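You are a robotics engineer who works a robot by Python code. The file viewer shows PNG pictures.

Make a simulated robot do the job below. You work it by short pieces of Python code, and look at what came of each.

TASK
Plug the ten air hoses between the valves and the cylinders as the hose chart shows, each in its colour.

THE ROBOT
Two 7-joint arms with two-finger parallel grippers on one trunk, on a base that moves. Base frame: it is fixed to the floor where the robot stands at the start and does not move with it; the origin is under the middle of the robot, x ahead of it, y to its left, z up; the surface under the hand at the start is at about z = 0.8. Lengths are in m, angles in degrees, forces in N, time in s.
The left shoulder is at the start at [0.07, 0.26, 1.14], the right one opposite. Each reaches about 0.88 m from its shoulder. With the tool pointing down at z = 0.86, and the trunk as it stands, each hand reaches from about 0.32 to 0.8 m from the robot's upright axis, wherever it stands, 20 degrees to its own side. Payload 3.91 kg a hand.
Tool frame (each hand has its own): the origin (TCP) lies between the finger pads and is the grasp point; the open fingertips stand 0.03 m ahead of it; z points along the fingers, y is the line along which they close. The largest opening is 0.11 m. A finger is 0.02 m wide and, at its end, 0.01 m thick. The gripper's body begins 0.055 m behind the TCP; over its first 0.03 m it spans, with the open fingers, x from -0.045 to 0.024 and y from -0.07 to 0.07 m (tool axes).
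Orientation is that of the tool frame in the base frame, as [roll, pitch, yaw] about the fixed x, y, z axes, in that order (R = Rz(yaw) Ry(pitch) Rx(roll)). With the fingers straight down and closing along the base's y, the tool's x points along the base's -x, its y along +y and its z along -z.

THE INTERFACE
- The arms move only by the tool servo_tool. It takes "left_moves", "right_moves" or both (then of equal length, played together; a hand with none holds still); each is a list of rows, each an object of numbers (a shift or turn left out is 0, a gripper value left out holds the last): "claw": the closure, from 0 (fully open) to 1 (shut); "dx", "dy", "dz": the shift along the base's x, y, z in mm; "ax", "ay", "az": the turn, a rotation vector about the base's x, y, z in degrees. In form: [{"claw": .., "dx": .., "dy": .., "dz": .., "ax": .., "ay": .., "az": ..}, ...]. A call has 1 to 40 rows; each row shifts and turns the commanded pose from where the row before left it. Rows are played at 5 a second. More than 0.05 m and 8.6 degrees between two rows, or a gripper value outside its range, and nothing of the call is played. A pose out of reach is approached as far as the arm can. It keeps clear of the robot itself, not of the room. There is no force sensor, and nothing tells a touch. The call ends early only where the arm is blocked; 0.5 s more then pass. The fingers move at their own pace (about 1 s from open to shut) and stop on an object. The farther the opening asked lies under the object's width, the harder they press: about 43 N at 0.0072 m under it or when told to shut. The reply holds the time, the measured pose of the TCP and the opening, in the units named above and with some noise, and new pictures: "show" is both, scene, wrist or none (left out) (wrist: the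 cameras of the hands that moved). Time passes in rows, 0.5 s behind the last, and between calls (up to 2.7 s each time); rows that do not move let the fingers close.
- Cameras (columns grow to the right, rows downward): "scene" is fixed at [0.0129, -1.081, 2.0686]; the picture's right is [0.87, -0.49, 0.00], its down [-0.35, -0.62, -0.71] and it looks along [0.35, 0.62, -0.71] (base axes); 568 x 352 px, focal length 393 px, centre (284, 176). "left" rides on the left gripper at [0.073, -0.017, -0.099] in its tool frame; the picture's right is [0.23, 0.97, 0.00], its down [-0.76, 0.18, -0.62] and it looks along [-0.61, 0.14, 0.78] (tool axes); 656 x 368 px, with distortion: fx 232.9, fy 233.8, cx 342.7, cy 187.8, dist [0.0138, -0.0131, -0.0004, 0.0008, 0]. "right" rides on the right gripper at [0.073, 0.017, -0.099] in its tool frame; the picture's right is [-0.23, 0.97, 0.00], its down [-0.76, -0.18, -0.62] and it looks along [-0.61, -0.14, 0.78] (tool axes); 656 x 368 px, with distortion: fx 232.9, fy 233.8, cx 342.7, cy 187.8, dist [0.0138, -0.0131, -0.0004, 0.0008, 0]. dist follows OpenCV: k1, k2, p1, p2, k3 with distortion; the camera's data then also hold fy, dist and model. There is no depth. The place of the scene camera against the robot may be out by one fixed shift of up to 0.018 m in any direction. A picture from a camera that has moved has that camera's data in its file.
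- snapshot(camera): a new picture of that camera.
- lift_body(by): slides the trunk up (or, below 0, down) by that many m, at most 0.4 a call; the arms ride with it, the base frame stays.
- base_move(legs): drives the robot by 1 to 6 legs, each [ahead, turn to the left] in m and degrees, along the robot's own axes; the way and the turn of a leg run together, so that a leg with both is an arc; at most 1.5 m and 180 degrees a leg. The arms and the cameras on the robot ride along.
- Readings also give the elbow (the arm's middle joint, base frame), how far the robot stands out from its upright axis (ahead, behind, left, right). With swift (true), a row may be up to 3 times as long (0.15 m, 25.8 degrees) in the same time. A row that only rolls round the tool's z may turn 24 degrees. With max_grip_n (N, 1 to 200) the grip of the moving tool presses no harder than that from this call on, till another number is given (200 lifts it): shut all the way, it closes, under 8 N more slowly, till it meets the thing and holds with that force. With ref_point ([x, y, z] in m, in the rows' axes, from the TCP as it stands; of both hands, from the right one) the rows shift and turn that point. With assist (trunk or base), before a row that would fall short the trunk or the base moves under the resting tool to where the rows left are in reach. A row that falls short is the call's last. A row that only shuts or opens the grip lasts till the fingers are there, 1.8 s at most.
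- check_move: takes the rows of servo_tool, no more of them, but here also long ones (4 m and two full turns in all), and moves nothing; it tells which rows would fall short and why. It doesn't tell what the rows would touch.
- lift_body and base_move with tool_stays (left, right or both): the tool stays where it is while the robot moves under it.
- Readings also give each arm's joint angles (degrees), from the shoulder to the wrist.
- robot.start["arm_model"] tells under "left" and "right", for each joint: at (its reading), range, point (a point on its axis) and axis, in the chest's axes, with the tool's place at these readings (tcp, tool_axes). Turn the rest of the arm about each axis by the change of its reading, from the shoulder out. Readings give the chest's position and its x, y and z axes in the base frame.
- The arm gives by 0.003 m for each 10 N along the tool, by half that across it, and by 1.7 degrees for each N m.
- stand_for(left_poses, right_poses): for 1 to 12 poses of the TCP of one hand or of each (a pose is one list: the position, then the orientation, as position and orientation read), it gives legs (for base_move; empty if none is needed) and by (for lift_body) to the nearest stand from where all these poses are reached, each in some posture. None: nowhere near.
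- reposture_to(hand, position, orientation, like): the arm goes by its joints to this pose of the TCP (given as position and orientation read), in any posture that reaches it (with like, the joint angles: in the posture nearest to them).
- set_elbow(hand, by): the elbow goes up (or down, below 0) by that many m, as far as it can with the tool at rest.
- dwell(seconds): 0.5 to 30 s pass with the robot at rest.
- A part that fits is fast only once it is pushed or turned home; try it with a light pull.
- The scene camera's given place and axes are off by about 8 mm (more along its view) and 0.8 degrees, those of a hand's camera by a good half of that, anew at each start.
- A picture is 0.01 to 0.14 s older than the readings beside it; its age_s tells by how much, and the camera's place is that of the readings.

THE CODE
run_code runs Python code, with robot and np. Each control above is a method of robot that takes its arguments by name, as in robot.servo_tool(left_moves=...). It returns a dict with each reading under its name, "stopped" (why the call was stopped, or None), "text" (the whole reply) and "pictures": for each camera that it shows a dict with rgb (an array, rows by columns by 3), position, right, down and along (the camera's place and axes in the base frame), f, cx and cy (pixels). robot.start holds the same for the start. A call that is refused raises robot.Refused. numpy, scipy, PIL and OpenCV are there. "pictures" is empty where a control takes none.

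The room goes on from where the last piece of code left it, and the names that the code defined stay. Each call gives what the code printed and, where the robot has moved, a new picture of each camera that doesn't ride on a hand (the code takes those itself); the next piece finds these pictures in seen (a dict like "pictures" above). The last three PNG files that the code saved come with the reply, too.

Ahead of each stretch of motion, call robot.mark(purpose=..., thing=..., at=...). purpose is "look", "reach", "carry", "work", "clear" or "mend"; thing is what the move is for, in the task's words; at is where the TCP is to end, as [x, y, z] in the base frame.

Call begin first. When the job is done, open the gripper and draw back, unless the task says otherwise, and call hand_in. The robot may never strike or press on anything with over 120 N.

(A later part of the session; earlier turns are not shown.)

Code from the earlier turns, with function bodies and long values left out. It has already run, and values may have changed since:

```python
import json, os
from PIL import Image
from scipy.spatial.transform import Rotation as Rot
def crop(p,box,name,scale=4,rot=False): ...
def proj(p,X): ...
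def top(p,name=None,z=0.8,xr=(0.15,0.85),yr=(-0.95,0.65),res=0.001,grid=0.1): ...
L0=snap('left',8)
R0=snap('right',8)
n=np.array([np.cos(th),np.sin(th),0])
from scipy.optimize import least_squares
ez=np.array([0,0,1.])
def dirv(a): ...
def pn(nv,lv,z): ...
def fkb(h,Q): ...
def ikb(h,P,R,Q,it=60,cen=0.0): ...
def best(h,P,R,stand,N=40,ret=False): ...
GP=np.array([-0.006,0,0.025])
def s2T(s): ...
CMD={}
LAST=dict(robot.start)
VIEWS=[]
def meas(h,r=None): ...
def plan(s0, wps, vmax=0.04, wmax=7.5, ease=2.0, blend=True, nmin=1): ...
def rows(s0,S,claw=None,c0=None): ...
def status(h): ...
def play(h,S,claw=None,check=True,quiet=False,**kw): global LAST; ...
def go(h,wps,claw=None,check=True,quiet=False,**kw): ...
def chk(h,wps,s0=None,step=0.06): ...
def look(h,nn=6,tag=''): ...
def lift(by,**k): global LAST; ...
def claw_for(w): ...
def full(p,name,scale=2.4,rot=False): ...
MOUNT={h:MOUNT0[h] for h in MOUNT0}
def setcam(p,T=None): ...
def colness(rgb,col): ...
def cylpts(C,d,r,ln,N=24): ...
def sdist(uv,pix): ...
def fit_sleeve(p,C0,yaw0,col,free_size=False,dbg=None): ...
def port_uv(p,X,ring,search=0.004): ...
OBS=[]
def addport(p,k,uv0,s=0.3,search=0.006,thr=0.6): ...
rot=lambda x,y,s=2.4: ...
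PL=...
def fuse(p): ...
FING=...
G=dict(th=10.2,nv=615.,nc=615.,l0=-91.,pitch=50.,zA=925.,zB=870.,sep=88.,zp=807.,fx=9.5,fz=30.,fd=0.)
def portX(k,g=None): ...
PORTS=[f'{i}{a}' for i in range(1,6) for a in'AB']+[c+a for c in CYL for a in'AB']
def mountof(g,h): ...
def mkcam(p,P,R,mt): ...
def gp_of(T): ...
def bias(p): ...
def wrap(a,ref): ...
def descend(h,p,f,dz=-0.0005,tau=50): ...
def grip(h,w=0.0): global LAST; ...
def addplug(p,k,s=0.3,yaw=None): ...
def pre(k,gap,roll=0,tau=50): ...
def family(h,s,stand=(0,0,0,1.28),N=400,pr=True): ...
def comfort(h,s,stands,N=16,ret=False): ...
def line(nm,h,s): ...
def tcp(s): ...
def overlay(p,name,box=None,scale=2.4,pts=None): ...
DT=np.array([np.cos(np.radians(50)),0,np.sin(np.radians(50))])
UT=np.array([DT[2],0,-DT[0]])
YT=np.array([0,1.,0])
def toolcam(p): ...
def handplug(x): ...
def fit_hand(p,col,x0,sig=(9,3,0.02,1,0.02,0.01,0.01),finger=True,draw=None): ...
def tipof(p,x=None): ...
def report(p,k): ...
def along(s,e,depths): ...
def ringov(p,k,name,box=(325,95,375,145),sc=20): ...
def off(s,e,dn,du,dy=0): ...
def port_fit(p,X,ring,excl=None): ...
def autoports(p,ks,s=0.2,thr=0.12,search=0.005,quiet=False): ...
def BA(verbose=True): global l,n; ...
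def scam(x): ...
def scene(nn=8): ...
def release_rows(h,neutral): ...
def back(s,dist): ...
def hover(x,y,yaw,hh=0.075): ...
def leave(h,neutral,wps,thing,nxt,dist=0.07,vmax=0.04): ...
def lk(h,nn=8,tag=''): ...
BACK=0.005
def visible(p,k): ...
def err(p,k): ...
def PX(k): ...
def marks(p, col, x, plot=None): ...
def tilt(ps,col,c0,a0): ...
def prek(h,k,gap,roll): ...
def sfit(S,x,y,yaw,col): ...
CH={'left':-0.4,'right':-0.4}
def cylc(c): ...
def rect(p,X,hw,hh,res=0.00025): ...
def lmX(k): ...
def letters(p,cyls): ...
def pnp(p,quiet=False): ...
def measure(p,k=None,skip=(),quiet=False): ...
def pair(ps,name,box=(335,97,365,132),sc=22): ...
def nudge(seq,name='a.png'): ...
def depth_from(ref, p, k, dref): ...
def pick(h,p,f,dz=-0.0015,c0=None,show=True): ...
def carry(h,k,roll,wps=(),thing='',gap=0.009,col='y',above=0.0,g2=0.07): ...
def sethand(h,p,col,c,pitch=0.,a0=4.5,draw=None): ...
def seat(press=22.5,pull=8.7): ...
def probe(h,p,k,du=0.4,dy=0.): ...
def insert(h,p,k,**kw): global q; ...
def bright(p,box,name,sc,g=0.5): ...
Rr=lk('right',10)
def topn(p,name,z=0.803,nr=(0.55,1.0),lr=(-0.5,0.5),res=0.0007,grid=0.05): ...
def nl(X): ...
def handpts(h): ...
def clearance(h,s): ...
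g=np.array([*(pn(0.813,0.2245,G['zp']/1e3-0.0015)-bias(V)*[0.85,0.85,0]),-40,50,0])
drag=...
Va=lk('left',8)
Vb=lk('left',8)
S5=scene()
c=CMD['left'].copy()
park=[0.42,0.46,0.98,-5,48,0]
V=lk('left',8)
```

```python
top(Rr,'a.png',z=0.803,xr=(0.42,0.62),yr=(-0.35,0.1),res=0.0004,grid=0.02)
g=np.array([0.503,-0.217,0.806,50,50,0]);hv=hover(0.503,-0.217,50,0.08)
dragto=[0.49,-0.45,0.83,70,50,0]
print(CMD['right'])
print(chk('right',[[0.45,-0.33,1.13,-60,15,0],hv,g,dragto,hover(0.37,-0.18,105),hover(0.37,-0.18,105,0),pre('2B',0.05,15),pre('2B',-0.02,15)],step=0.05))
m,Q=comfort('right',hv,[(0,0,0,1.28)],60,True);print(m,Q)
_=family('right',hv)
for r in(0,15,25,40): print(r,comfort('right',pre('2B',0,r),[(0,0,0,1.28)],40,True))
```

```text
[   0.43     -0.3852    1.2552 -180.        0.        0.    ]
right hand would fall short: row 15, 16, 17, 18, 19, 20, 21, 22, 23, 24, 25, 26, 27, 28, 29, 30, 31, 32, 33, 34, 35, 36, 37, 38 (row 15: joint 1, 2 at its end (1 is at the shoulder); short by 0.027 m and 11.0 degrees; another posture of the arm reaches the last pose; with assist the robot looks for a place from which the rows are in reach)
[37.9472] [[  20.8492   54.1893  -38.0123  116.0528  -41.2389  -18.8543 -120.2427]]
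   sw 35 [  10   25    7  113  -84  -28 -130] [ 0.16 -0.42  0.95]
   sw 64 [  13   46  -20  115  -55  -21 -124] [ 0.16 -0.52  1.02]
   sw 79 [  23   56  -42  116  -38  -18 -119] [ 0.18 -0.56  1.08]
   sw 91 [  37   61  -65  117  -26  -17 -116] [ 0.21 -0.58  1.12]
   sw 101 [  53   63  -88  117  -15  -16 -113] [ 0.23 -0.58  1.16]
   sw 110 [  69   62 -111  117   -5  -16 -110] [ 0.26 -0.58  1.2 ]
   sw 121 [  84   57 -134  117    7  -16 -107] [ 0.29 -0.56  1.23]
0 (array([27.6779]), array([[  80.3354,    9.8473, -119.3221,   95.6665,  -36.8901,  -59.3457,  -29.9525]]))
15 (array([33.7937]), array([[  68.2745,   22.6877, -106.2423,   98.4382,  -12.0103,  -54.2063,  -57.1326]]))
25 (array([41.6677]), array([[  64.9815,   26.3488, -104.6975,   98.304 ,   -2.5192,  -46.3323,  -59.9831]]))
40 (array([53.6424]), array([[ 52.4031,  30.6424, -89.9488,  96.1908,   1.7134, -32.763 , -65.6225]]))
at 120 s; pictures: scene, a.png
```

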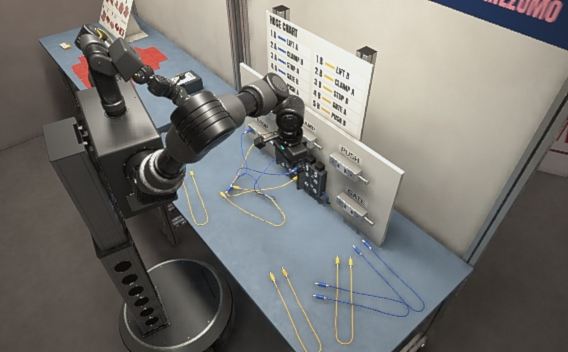

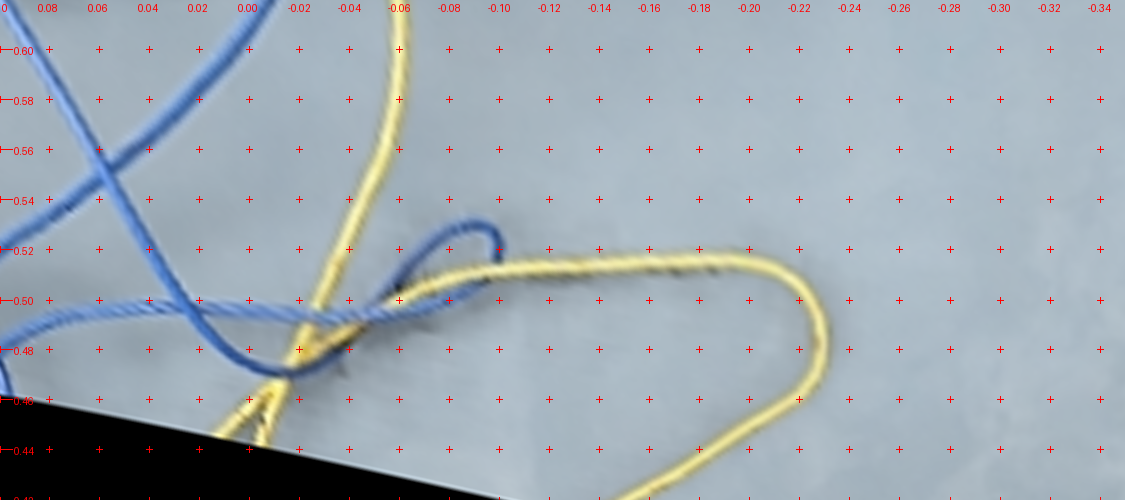

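```python
def iknear(h,s,q0,stand):
    P,R=s2T(s);bx,by,hd,cz=stand;C=Rot.from_euler('z',hd,degrees=True).as_matrix()
    Q,er,PT=ikb(h,C.T@(P-[bx,by,cz]),C.T@R,np.array([q0],float),60,0.0);return Q[0],er[0]
def simjoint(h,q0,q1,stand):
    bx,by,hd,cz=stand;C=Rot.from_euler('z',hd,degrees=True).as_matrix();t=np.linspace(0,1,9)[:,None]
    P,R,PT,AX=fkb(h,np.array(q0)*(1-t)+np.array(q1)*t);P=P@C.T+[bx,by,cz];R=C@R;PT=PT@C.T+[bx,by,cz]
    for i in range(len(t)):
        X=P[i]+handpts(h)@R[i].T;print('  tcp',P[i].round(2),'elbow',PT[i,3].round(2),'max n',(X@n).max().round(2),'min z',X[:,2].min().round(2))
STAND=(0,0,0,1.28)
tg=hover(0.503,-0.217,50,0.13)
q1,er=iknear('right',tg,[53,63,-88,117,-15,-16,-113],STAND);print(q1.round(),er)
simjoint('right',LAST['right_joint angles'],q1,STAND)
```

```text
[  59.   65.  -86.  123.  -22.  -18. -106.] 1.999527466240027e-16
  tcp [ 0.42 -0.39  1.28] elbow [ 0.18 -0.46  1.58] max n 0.41 min z 1.25
  tcp [ 0.42 -0.46  1.26] elbow [ 0.13 -0.52  1.55] max n 0.38 min z 1.23
  tcp [ 0.41 -0.51  1.22] elbow [ 0.09 -0.57  1.5 ] max n 0.36 min z 1.18
  tcp [ 0.41 -0.53  1.16] elbow [ 0.06 -0.61  1.44] max n 0.35 min z 1.12
  tcp [ 0.42 -0.51  1.1 ] elbow [ 0.06 -0.63  1.37] max n 0.36 min z 1.06
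  tcp [ 0.44 -0.47  1.04] elbow [ 0.08 -0.64  1.3 ] max n 0.39 min z 1.0
  tcp [ 0.46 -0.4   1.  ] elbow [ 0.12 -0.64  1.25] max n 0.41 min z 0.96
  tcp [ 0.48 -0.32  0.97] elbow [ 0.17 -0.62  1.21] max n 0.44 min z 0.93
  tcp [ 0.48 -0.24  0.96] elbow [ 0.23 -0.59  1.19] max n 0.47 min z 0.93
at 120 s; pictures: none, as the robot has not moved
```

```python
def repost(h,s,like):
    global LAST
    P,R=s2T(s);LAST=robot.reposture_to(hand=h,position=[float(a) for a in P],orientation=[float(a) for a in Rot.from_matrix(R).as_euler('xyz',degrees=True)],like=[float(a) for a in like])
    CMD[h]=np.array(s,float);status(h)
robot.mark(purpose='reach',thing='yellow hose for 2 B - CLAMP A, by its bend',at=tcp(g))
repost('right',tg,q1)
V=lk('right',10,'hover 4B');full(V,'b.png',2);overlay(V,'b.png',scale=2)
top(V,'a.png',z=0.802,xr=(0.42,0.62),yr=(-0.35,0.1),res=0.0004,grid=0.02)
```

```text
right t 125.4 err mm [0.3 0.2 0.5] deg [0.04 0.05 0.18] open 0.1102 q [  55   65  -81  122  -25  -17 -107] elb [ 0.23 -0.59  1.18] chest [0.0012, 0.0002, 1.2818] stop None
at 125 s; pictures: scene, b.png, a.png
```

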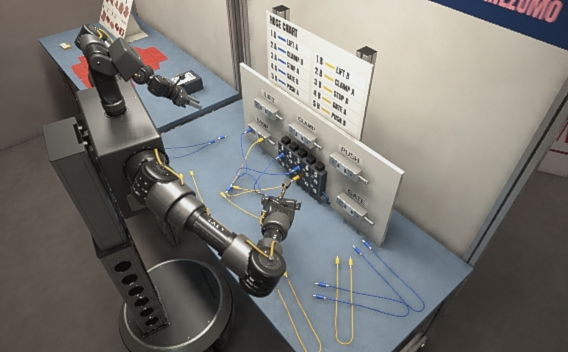

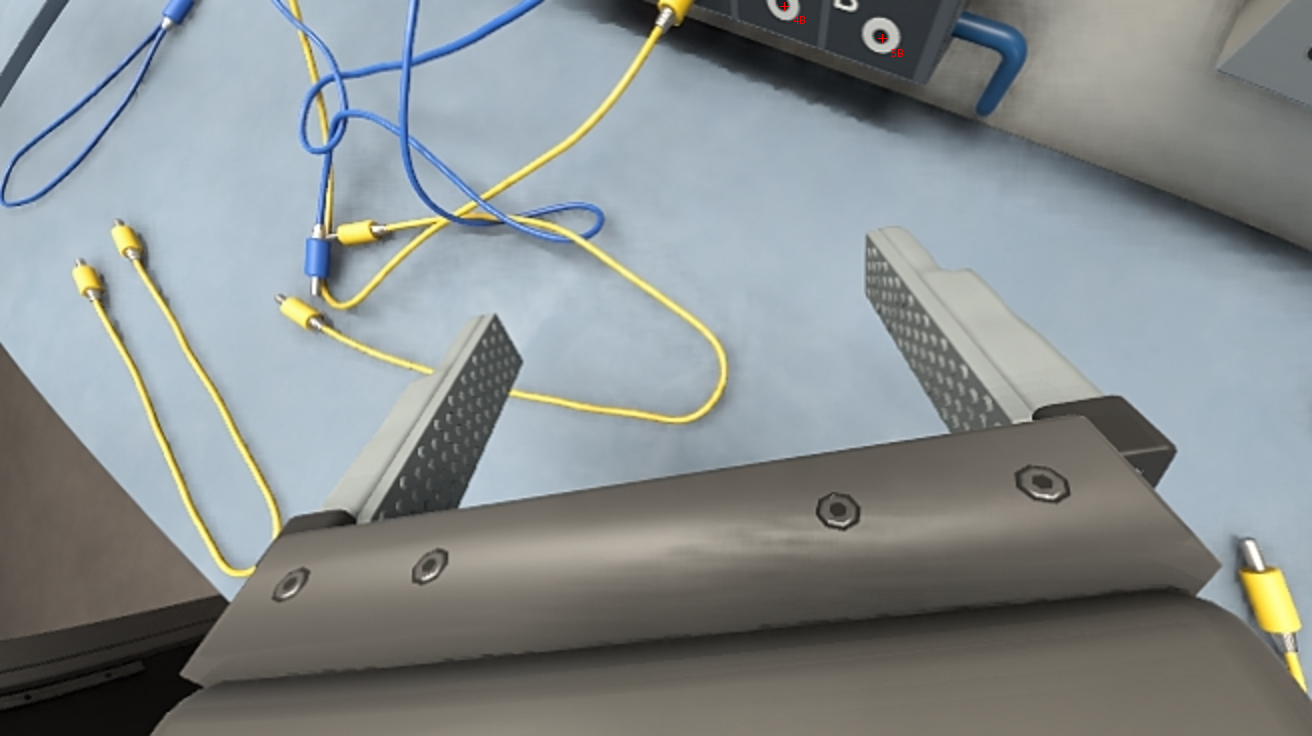

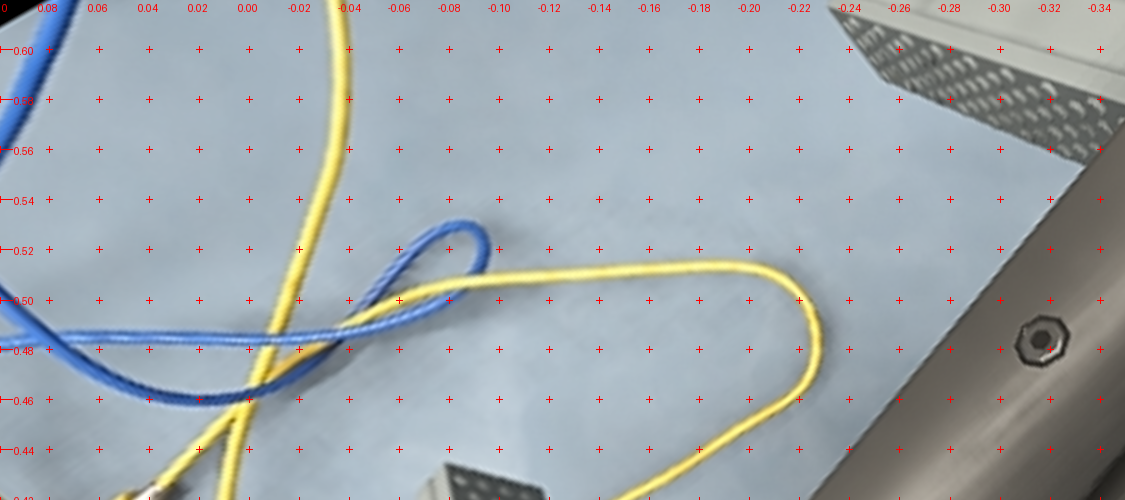

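```python
RV1=V
g=np.array([*(np.array([0.504,-0.216,G['zp']/1e3-0.0015])-bias(V)*[0.85,0.85,0]),48,50,0])
S=plan(CMD['right'],[g+[0,0,0.035,0,0,0],g],vmax=0.028)
play('right',S,np.minimum(np.linspace(0.3,1.4,len(S)),claw_for(0.026)))
Va=lk('right',8);crop(Va,(260,80,400,210),'a.png',5);RV2=Va
grip('right')
drag=[[0.503,-0.25,0.822,50,50,0],[0.49,-0.48,0.825,62,50,0]]
robot.mark(purpose='carry',thing='yellow hose, drawn free of the others',at=tcp(drag[-1]))
go('right',drag,vmax=0.025)
V=lk('right',8);full(V,'b.png',2)
S5=scene();top(S5,'c.png',z=0.805,xr=(0.15,0.65),yr=(-0.55,0.5),res=0.0007,grid=0.05)
```

```text
right t 127.1 err mm [ 0.5  1.  -0.2] deg [0.17 0.19 0.01] open 0.0255 q [  43   55  -86  105   -8  -15 -120] elb [ 0.24 -0.55  1.1 ] chest [-0.0015, -0.0006, 1.2779] stop None
right t 128.1 err mm [-1.5  0.7  1.1] deg [ 0.19 -0.09 -0.12] open 0.0026 q [  43   55  -86  105   -8  -15 -121] elb [ 0.24 -0.55  1.11] chest [-0.0018, -0.0006, 1.2779] stop None
right t 131.1 err mm [-0.9  0.4  1.8] deg [-0.03 -0.06 -0.18] open 0.0026 q [  51   70  -90   73  -21   40 -139] elb [ 0.19 -0.6   1.19] chest [0.0003, -0.0003, 1.2809] stop None
at 131 s; pictures: scene, a.png, b.png, c.png
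```

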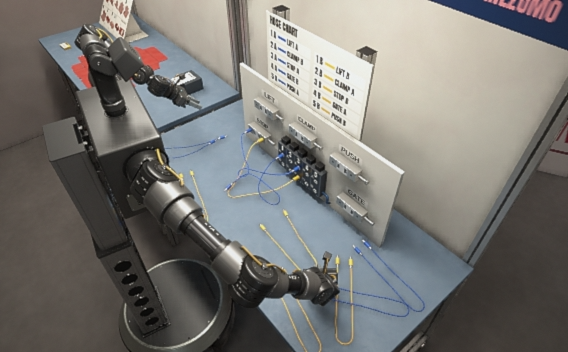

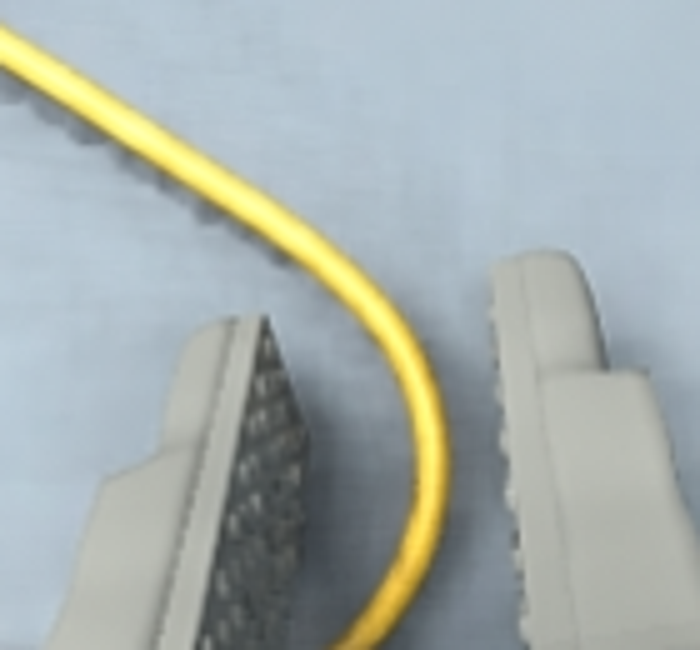

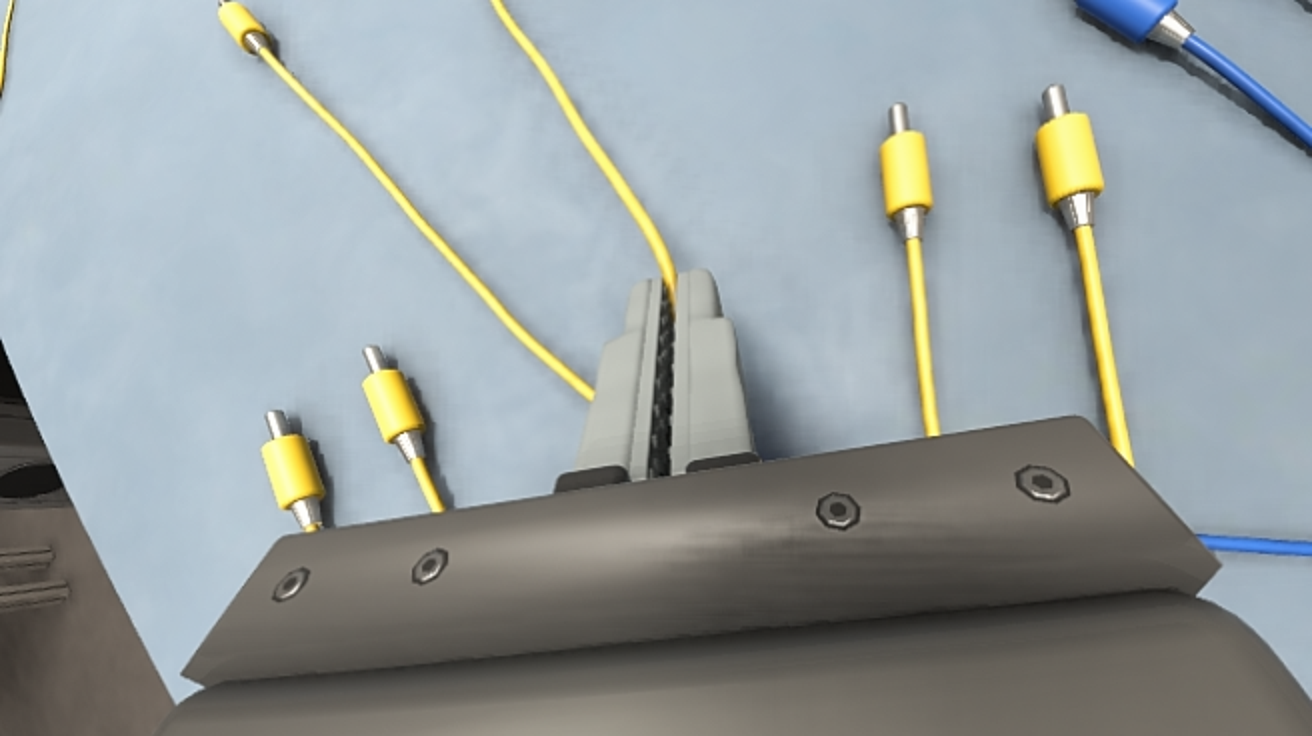

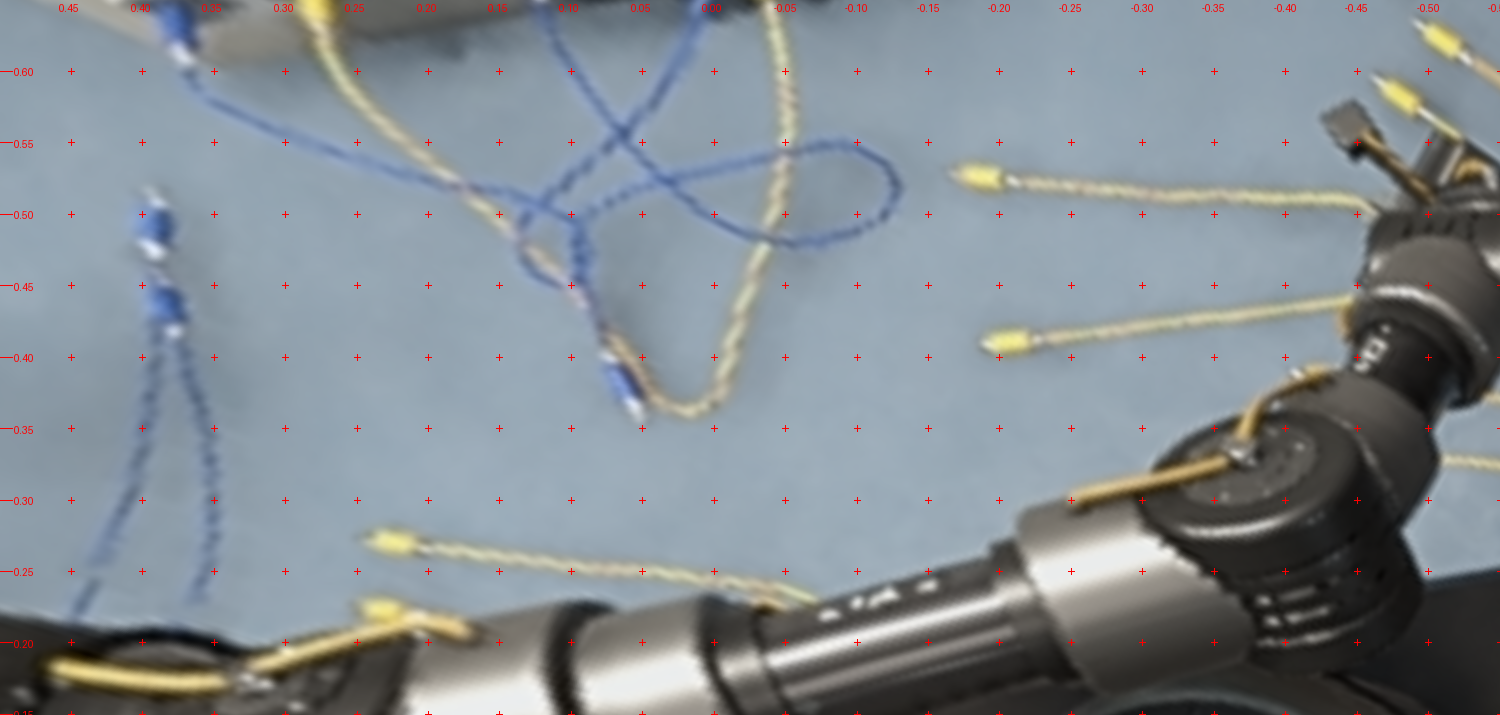

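```python
RV3=V
PL.update({'Y1b':((0.337,-0.425),85),'Y4a':((0.272,0.226),85)})
autoports(RV1,['4B','5B'],0.15)
for p,ks in((RV1,['Y4a','Y4b','Y2b']),(RV3,['Y1a','Y1b','Y2a','Y2b'])):
    for k in ks: addplug(p,k,0.5)
autoports(Rr,['1B','2A','2B','CLAMPA','PUSHA','GATEA','GATEB'],0.15)
crop(RV2,(295,115,375,180),'a.png',14)
crop(R0,(230,100,450,195),'b.png',7)
crop(RV1,(225,100,450,195),'c.png',7)
```

```text
58 ['5B[-1.1 -1.5]q0.07r3.75']
58 Y4a [0.2712 0.2286 0.8063] 81.1 [ 6.5 21.3] [ 62.8 119.6] 0.17
58 Y4b [0.2236 0.2361 0.8063] 81.9 [ 6.4 19.8] [ 43.2 139.1] 0.16
58 Y2b [ 0.5806 -0.4809  0.8063] 54.2 [ 6.9 24.2] [635.1 299.6] 0.11
60 Y1a [ 0.3856 -0.4244  0.8063] 83.8 [ 6.7 22.4] [195.8 201.3] 0.17
60 Y1b [ 0.3374 -0.4195  0.8063] 83.2 [ 6.5 23.2] [145.4 234.3] 0.19
60 Y2a [ 0.6213 -0.5077  0.8063] 55.8 [ 6.9 21.9] [533.3  78.3] 0.16
60 Y2b [ 0.5819 -0.4783  0.8063] 54.7 [ 7.1 21.4] [452.   86.3] 0.16
50 ['1B[-0.3  0.2]q0.09r3.27', '2A[-0.3  0.1]q0.08r3.83', '2B[-0.2  0.2]q0.08r3.47', 'CLAMPA[-0.6  0.1]q0.03r3.37', 'PUSHA[-0.2 -0. ]q0.04r3.32', 'GATEA[-0.  0.]q0.03r3.38', 'GATEB[ 0.1 -0. ]q0.03r3.35']
at 131 s; pictures: a.png, b.png, c.png
```

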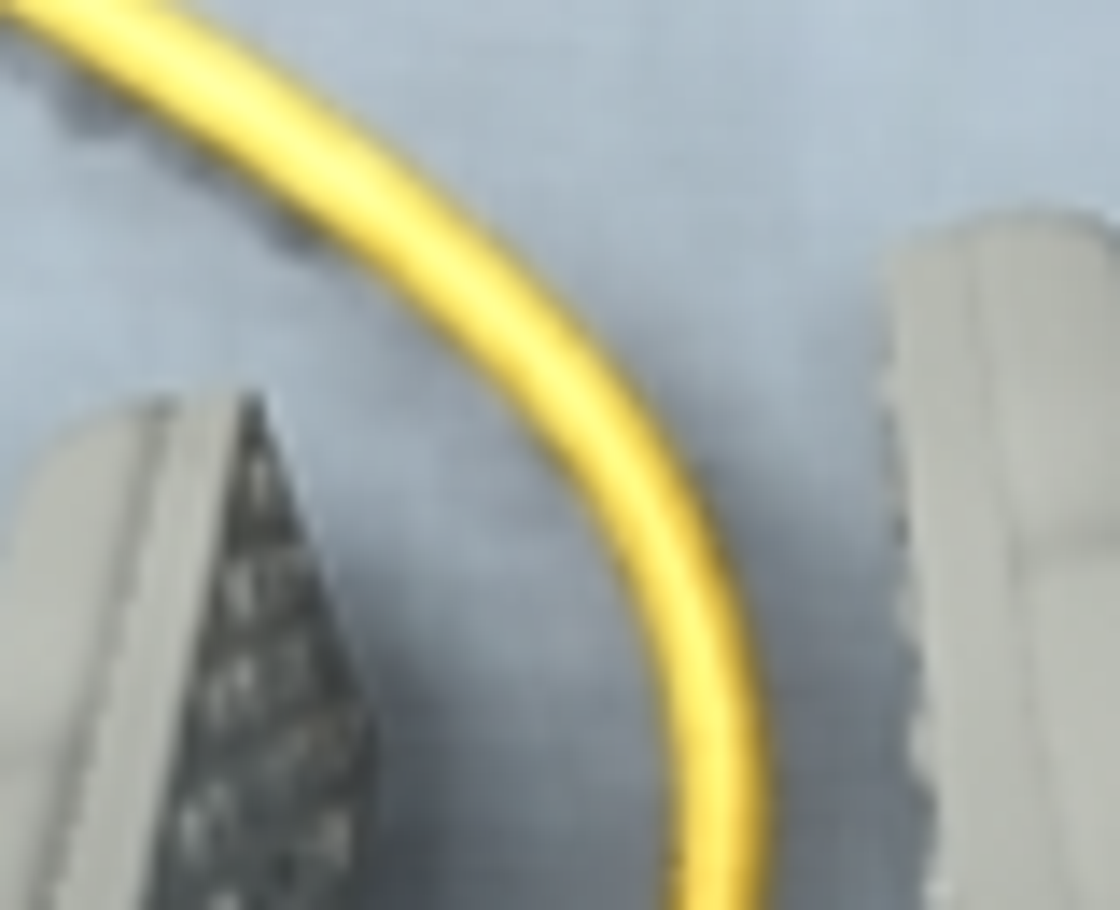

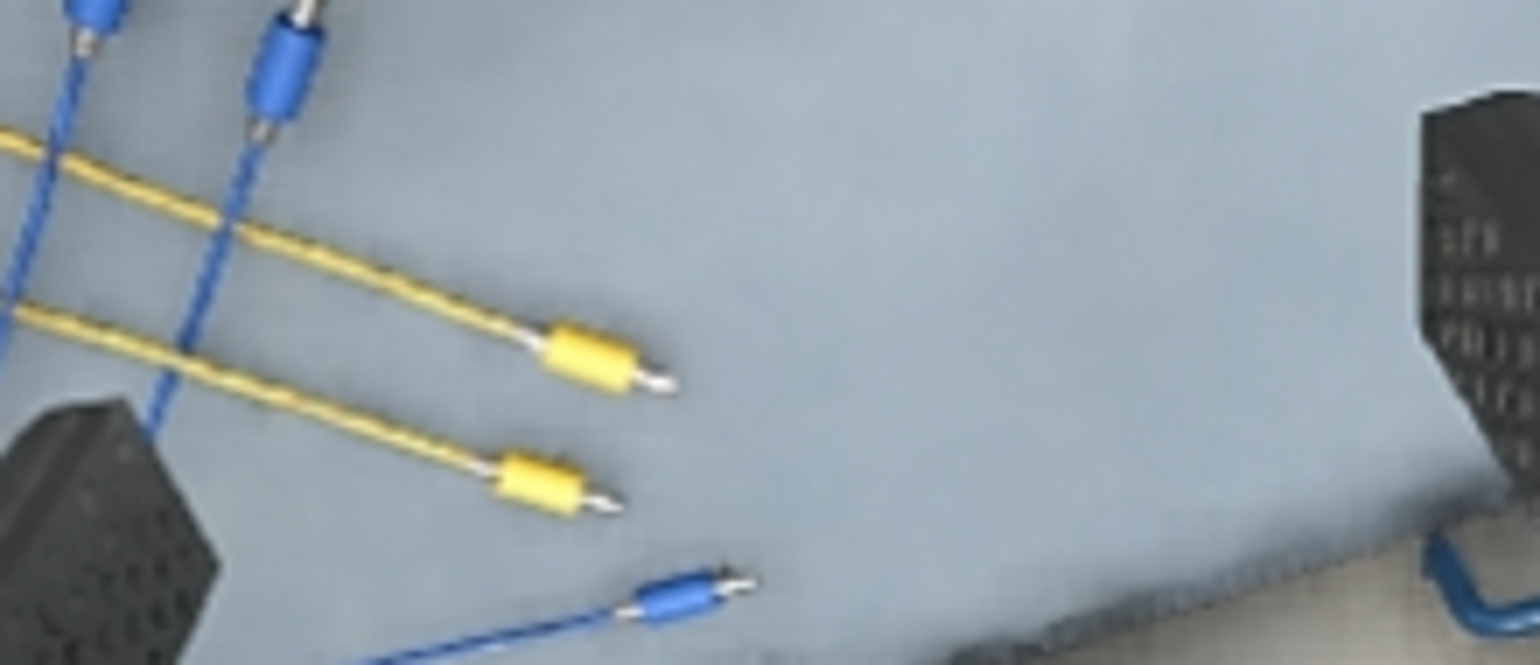

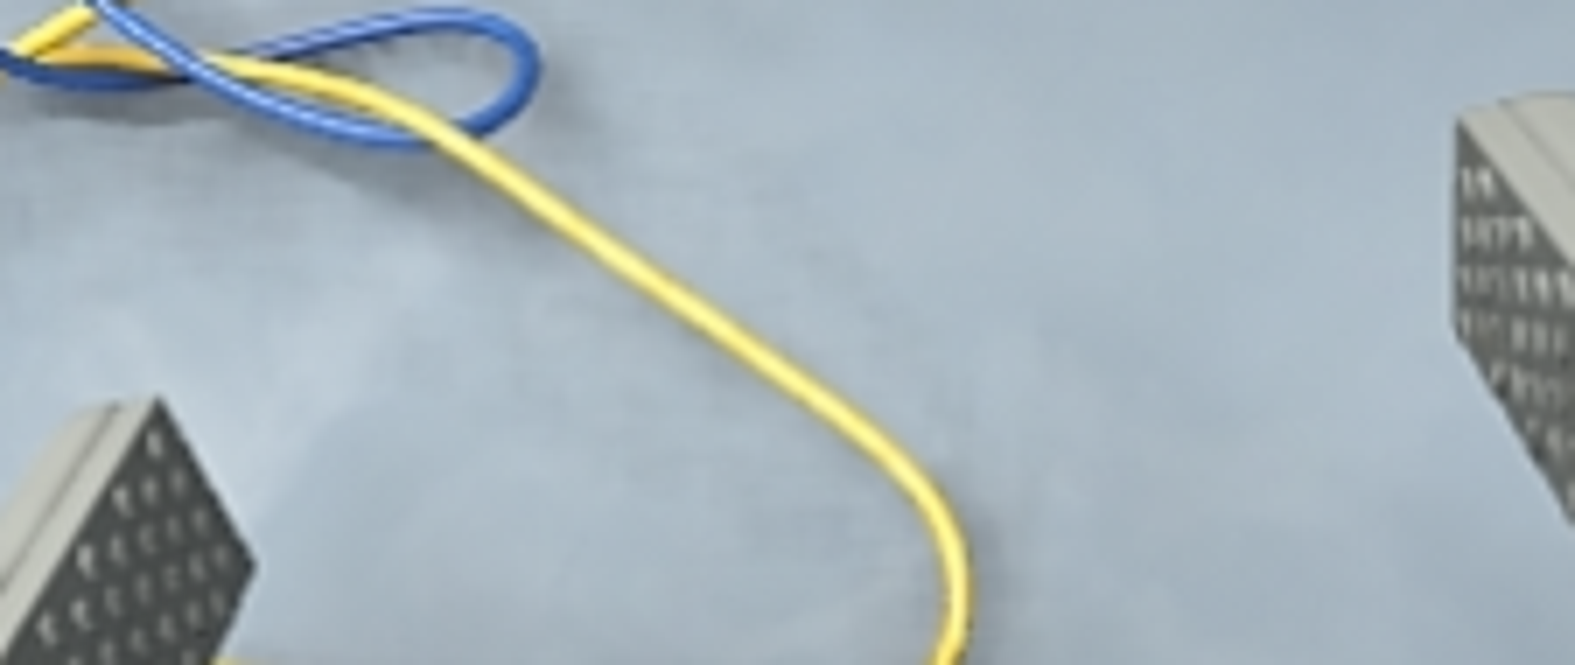

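```python
import inspect
FING+= [('right',0.0255,-1,1,(312.7,142.3)),('right',0.0255,-1,-1,(321.5,166.0)),('right',0.0255,1,1,(357.6,132.1))]
def BAr(h='right',apply=True,extra=()):
    vids=sorted({o[0] for o in OBS if VIEWS[o[0]]['h']==h});keys=[f'{h}{i}' for i in range(6)]+list(extra);nk=len(keys)
    byv={v:[o for o in OBS if o[0]==v and (o[1] in PORTS or 'x'+o[1] in G)] for v in vids};vids=[v for v in vids if byv[v]]
    for v in vids: fuse(VIEWS[v])
    def pose(v,e):
        P,R=VIEWS[v]['Tf'];return P+e[:3]/1e3,Rot.from_rotvec(e[3:],degrees=True).as_matrix()@R
    def f(x,split=False):
        g=dict(G);g.update(zip(keys,x));mt=mountof(g,h);res=[]
        for j,v in enumerate(vids):
            e=x[nk+6*j:nk+6*j+6];c=mkcam(VIEWS[v],*pose(v,e),mt);o=byv[v]
            X=np.array([portX(a[1],g) if a[1] in PORTS else np.array([g['x'+a[1]],g['y'+a[1]],g['zp']+g['dz'+a[1]]])/1e3 for a in o])
            sg=np.array([a[3] if a[1] in PORTS else a[3]*1.8 for a in o])[:,None]
            res.append(np.r_[((proj(c,X)-np.array([a[2] for a in o]))/sg).ravel(),e[:3]/0.55,e[3:]/0.07])
        fr=[]
        for hh,w,sy,sx,uv in FING:
            if hh!=h: continue
            c=mkcam(L0,np.zeros(3),np.eye(3),mt);fr+=list((proj(c,np.array([sx*g['fx']/1e3,sy*(w/2+g['fd']/1e3),g['fz']/1e3]))-uv)/0.7)
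        pr=[g[f'{h}{i}']/(4 if i<3 else 0.5) for i in range(6)]
        if split: return res,fr,pr
        return np.nan_to_num(np.concatenate(res+[fr,pr]),nan=50)
    x0=np.r_[[G[k] for k in keys],np.zeros(6*len(vids))]
    s=least_squares(f,x0,loss='soft_l1',f_scale=1.5,diff_step=None,jac='3-point');sd=np.sqrt(np.diag(np.linalg.pinv(s.jac.T@s.jac)))
    print(' '.join(f'{k}={a:.2f}±{b:.2f}' for k,a,b in zip(keys,s.x,sd)));res,fr,pr=f(s.x,True)
    print([(v,len(byv[v]),round(np.sqrt(np.mean(r[:-6]**2)),2),s.x[nk+6*j:nk+6*j+6].round(2)) for j,(v,r) in enumerate(zip(vids,res))]);print('fing',(np.array(fr)*0.7).round(1))
    if apply:
        G.update(dict(zip(keys,s.x)));MOUNT[h]=mountof(G,h)
        for j,v in enumerate(vids): VIEWS[v]['e']=s.x[nk+6*j:nk+6*j+6];VIEWS[v]['Tb']=pose(v,VIEWS[v]['e'])
        for p in VIEWS:
            if p['h']==h: fuse(p);setcam(p,p.get('Tb',p['Tf']))
print([round(G[f'right{i}'],2) for i in range(6)],G['fx'],G['fz'],G['fd'])
BAr(apply=False)
print([(o[0],o[1],round(o[3],2)) for o in OBS if VIEWS[o[0]]['h']=='right'])
S0=scene();top(S0,'a.png',z=0.806,xr=(0.12,0.85),yr=(-0.95,0.6),res=0.001)
```

```text
[np.float64(-3.57), np.float64(2.0), np.float64(4.42), np.float64(-0.41), np.float64(-0.07), np.float64(0.1)] 9.414482482622018 28.78498871120482 0.4902743027112732
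right0=-3.94±0.26 right1=1.92±0.23 right2=4.25±0.32 right3=-0.39±0.06 right4=-0.05±0.05 right5=0.09±0.05
[(1, 18, np.float64(0.23), array([-0.52, -0.09, -0.15, -0.02,  0.03, -0.02])), (3, 20, np.float64(0.25), array([ 0.25,  0.13, -0.37,  0.01, -0.01, -0.01])), (50, 7, np.float64(0.29), array([-0.58, -0.06,  0.4 , -0.  ,  0.  ,  0.01])), (58, 3, np.float64(0.79), array([ 0.09, -1.15, -0.58, -0.03,  0.  ,  0.  ])), (60, 3, np.float64(0.59), array([-0.16, -2.2 , -1.14, -0.01,  0.01, -0.01]))]
fing [ 0.2 -0.3 -0.1 -1.  -0.6 -0.7  0.1 -0.2 -0.1 -0.1  0.2  2.1 -0.8  0.5]
[(1, '1A', 0.3), (1, '2A', 0.3), (1, '3A', 0.3), (1, '1B', 0.3), (1, '2B', 0.3), (1, '3B', 0.3), (1, 'CLAMPB', 0.3), (1, 'GATEA', 0.3), (1, 'GATEB', 0.3), (3, 'CLAMPA', 0.3), (3, '1A', 0.3), (3, '1B', 0.3), (3, '2A', 0.3), (3, '2B', 0.3), (3, '3A', 0.3), (3, '3B', 0.3), (3, 'PUSHA', 0.3), (3, 'GATEA', 0.3), (3, 'GATEB', 0.3), (3, 'STOPB', 0.3), (1, 'Y2a', 0.3), (1, 'Y2b', 0.3), (1, 'B2a', 0.3), (1, 'B2b', 0.3), (1, 'B1a', 0.3), (1, 'B1b', 0.3), (1, 'Y1a', 0.3), (1, 'B3a', 0.3), (1, 'B3b', 0.3), (3, 'Y2a', 0.3), (3, 'Y2b', 0.3), (3, 'B2a', 0.3), (3, 'B2b', 0.3), (3, 'B1a', 0.3), (3, 'B1b', 0.3), (3, 'Y1a', 0.3), (3, 'B3a', 0.3), (3, 'B3b', 0.3), (58, '5B', np.float64(0.21)), (58, 'Y4a', 0.5), (58, 'Y4b', 0.5), (58, 'Y2b', 0.5), (60, 'Y1a', 0.5), (60, 'Y1b', 0.5), (60, 'Y2a', 0.5), (60, 'Y2b', 0.5), (50, '1B', np.float64(0.27)), (50, '2A', np.float64(0.23)), (50, '2B', np.float64(0.25)), (50, 'CLAMPA', 0.15), (50, 'PUSHA', 0.15), (50, 'GATEA', 0.15), (50, 'GATEB', 0.15)]
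at 131 s; pictures: a.png
```

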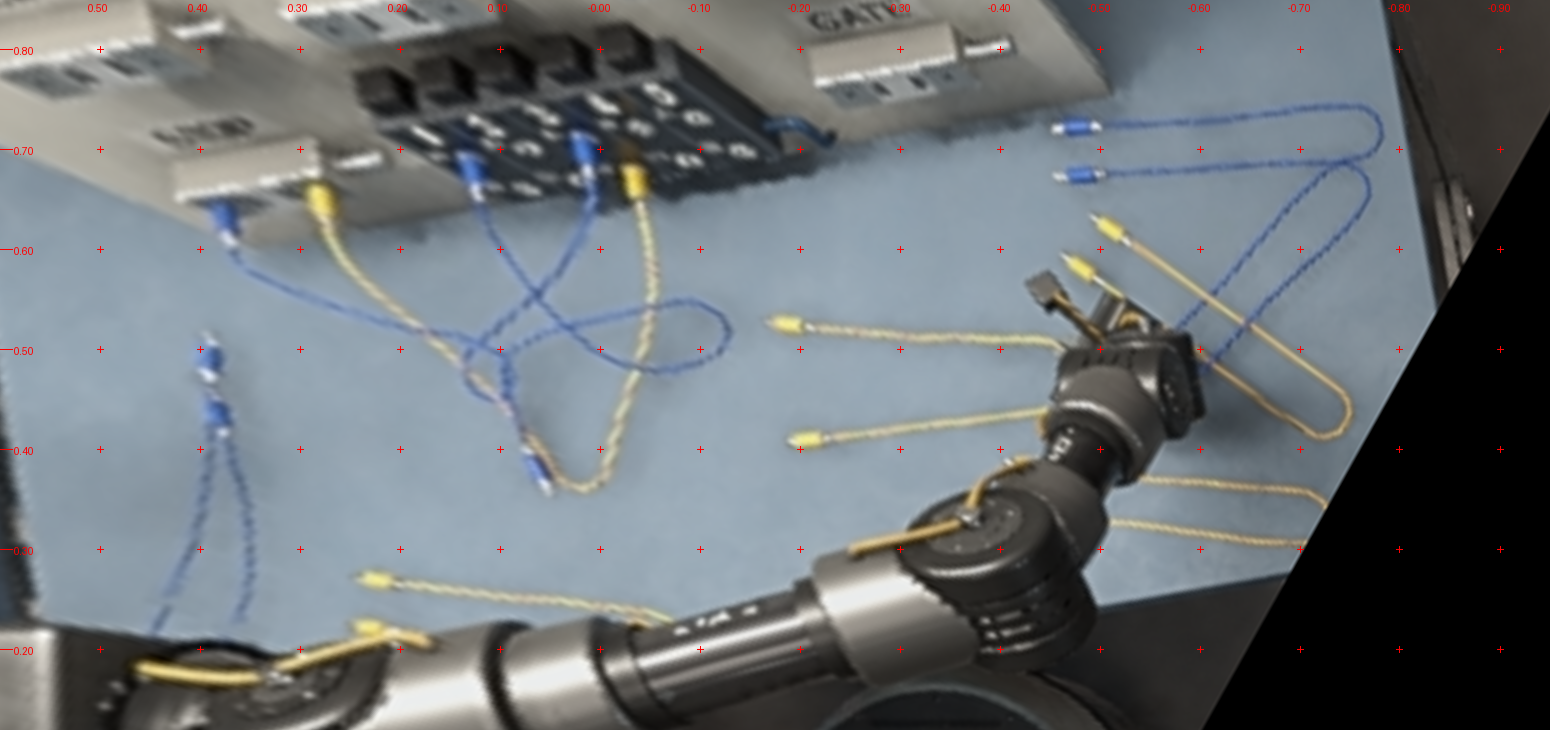

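```python
OBS_bak=list(OBS)
OBS[:]=[o for o in OBS if not (o[0] in (58,60) and o[1] not in PORTS)]
BAr(apply=True)
print(chk('right',[[0.49,-0.46,0.88,70,50,0],hover(0.527,-0.187,86)],step=0.04))
print(chk('right',[[0.49,-0.46,0.88,70,50,0],hover(0.41,-0.207,97)],step=0.04))
for x,y,yw in[(0.527,-0.187,86),(0.41,-0.207,97)]:
    print(sfit(S0,x,y,yw,'y'))
V=lk('right');full(V,'a.png') if 'full' in globals() else None
```

```text
right0=-3.77±0.27 right1=1.93±0.24 right2=4.15±0.33 right3=-0.40±0.06 right4=-0.06±0.06 right5=0.10±0.05
[(1, 18, np.float64(0.22), array([-0.43, -0.06, -0.25, -0.02,  0.03, -0.01])), (3, 20, np.float64(0.26), array([ 0.29,  0.15, -0.45,  0.01, -0.01,  0.  ])), (50, 7, np.float64(0.25), array([-0.51, -0.02,  0.32, -0.  ,  0.01,  0.02])), (58, 1, np.float64(0.36), array([-0.1 , -1.14, -0.43, -0.02,  0.02, -0.03]))]
fing [ 0.2 -0.2 -0.1 -0.9 -0.4 -0.6  0.3 -0.1  0.   0.   0.3  2.3 -0.8  0.6]
every row is in reach
every row is in reach
[ 0.5257 -0.1885  0.806 ]
[ 0.4104 -0.2083  0.806 ]
at 131 s; pictures: scene, a.png
```

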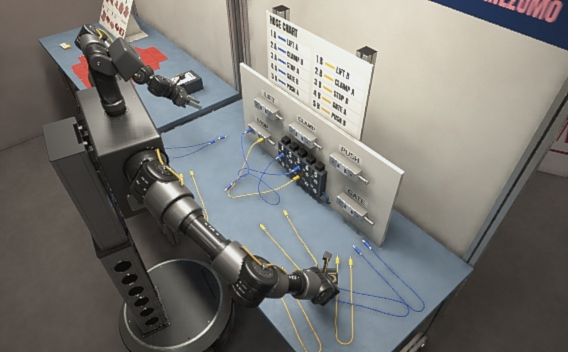

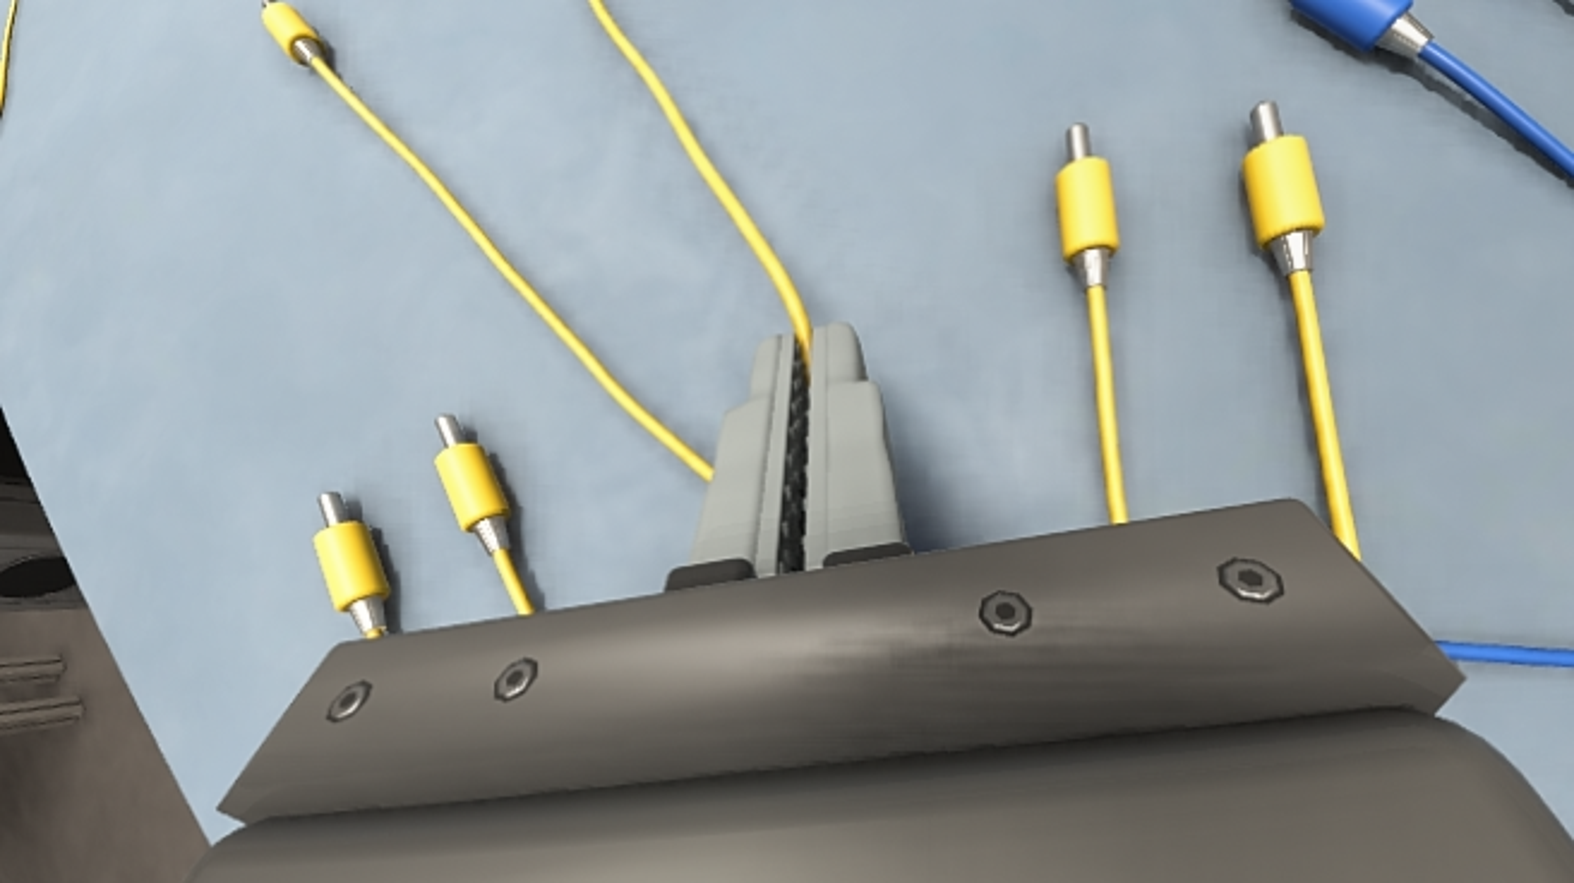

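```python
h='right'
s=CMD[h].copy()
robot.mark(purpose='clear',thing='yellow hose',at=tcp([0.485,-0.485,0.86,64,50,0]))
play(h,np.array([s,s+[0,0,0.002,0,0,0]]),[claw_for(0.034)]*2,quiet=True)
hv=hover(0.5257,-0.1885,86)
robot.mark(purpose='reach',thing='yellow hose plug for valve 1B',at=tcp(hv))
go(h,[[0.488,-0.47,0.89,66,50,0],hv],claw_for(0.034))
V=lk(h);f=fit_sleeve(V,[0.5257,-0.1885,G['zp']/1e3],86,'y');f['col']='y';print(f)
overlay(V,'a.png',scale=2)
```

```text
right t 134.6 err mm [-1.   0.  -0.8] deg [0.2  0.05 0.08] open 0.0335 q [  66   51  -92   91  -36   22 -136] elb [ 0.31 -0.53  1.17] chest [0.0001, -0.0003, 1.2757] stop None
{'C': array([ 0.5286, -0.1897,  0.8063]), 'yaw': np.float64(82.99956211329001), 'r': np.float64(0.007006769294355134), 'ln': np.float64(0.023982575311806073), 'uv': array([358.0527, 169.7233]), 'rms': np.float64(0.1086936691051354), 'col': 'y'}
at 135 s; pictures: scene, a.png
```

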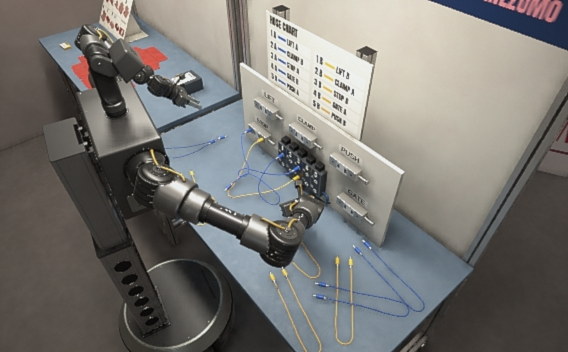

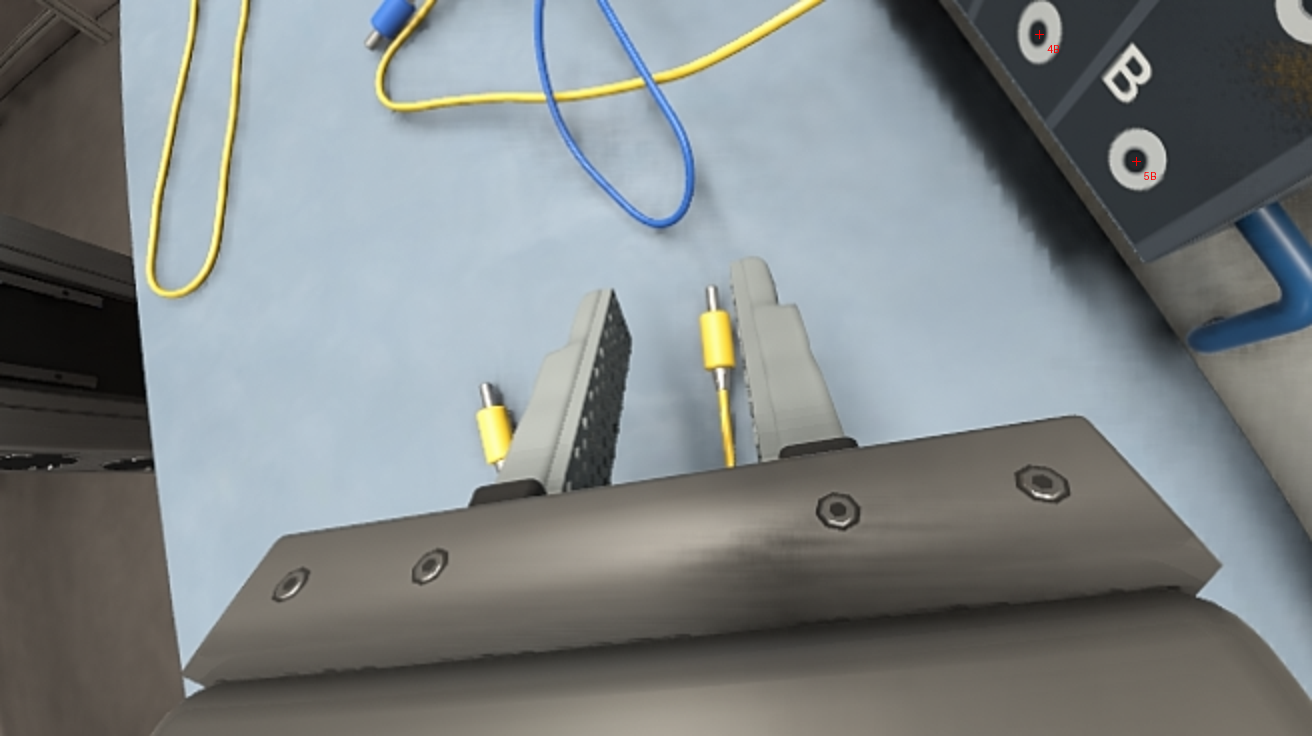

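```python
autoports(V,['4B','5B'],0.15);BAr();f=fit_sleeve(V,f['C'],83,'y');f['col']='y';print(f['C'],f['yaw'],bias(V)*1e3)
def pick(h,p,f,dz=-0.0015,c0=None,show=True):
    yaw=wrap(f['yaw'],CMD[h][3]);b=bias(p)*0.85;b[2]=np.clip(b[2]*0.6,-0.001,0.0004);tg=f['C']-dirv(yaw)*BACK+ez*dz-b
    S=plan(CMD[h],[[*(tg+ez*0.028),yaw,50,0],[*(tg+ez*0.003),yaw,50,0]],vmax=0.022);S=np.r_[S,[[*tg,yaw,50,0]]]
    if not play(h,S): return None
    a=lk(h,8,'down');grip(h);b=lk(h,8,'grip')
    col=f['col'];P,R=b['Tf'];v=R.T@(f['C']-P)-GP;x0=np.array([v@DT,v@YT,v@UT])*1e3;print('from readings',x0.round(2))
    x=tilt([a,b],col,CH[h] if c0 is None else c0,x0[0]);sethand(h,b,col,x[2],x[4],x[0],draw='a.png')
    crop(a,(300,90,390,195) if h=='left' else (296,90,386,195),'b.png',5);im=Image.new('RGB',(900,525));im.paste(Image.open('b.png'),(0,0));im.paste(Image.open('a.png').resize((450,525),Image.LANCZOS),(450,0));im.save('a.png');os.remove('b.png')
    return a,b
print(clearance(h,[*(f['C']-dirv(83)*0.005),83,50,0]))
Va,Vb=pick(h,V,f)
```

```text
62 ['4B[-0.3 -0.8]q0.07r3.77', '5B[-0.1 -0.7]q0.08r3.77']
right0=-3.81±0.26 right1=1.94±0.24 right2=4.16±0.31 right3=-0.40±0.06 right4=-0.06±0.06 right5=0.11±0.05
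[(1, 18, np.float64(0.22), array([-0.47, -0.06, -0.24, -0.02,  0.03, -0.  ])), (3, 20, np.float64(0.26), array([ 0.27,  0.15, -0.44,  0.  , -0.01,  0.01])), (50, 7, np.float64(0.25), array([-0.55, -0.02,  0.33, -0.01,  0.01,  0.02])), (58, 1, np.float64(0.35), array([-0.09, -1.1 , -0.41, -0.02,  0.02, -0.03])), (62, 2, np.float64(0.19), array([ 0.11, -0.26, -0.22, -0.  ,  0.01, -0.02]))]
fing [ 0.1 -0.2 -0.1 -1.  -0.4 -0.6  0.2 -0.1 -0.  -0.   0.3  2.2 -0.8  0.6]
[ 0.5287 -0.19    0.8063] 82.9738804418286 [-1.4547  0.1039 -0.4552]
{'panel': np.float64(0.125), 'wall': np.float64(0.324), 'table': np.float64(-0.0)}
right t 136.4 err mm [-0.6 -0.2  2.2] deg [ 0.17 -0.28 -0.08] open 0.0335 q [  59   45  -92   82  -30   21 -139] elb [ 0.32 -0.51  1.12] chest [-0.0002, -0.0001, 1.2757] stop None
right t 137.2 err mm [-1.  -0.4  2.1] deg [ 0.29 -0.1   0.05] open 0.0123 q [  59   45  -92   82  -30   22 -139] elb [ 0.32 -0.51  1.13] chest [-0.0004, -0.0003, 1.2757] stop None
from readings [ 5.09 -0.42 -0.63]
tilt [ 0.77 -0.25] a [5.38 6.18]
hand [ 5.92 -0.05 -0.29 -0.22  0.26  6.96 23.98] 0.066
at 137 s; pictures: scene, a.png
```

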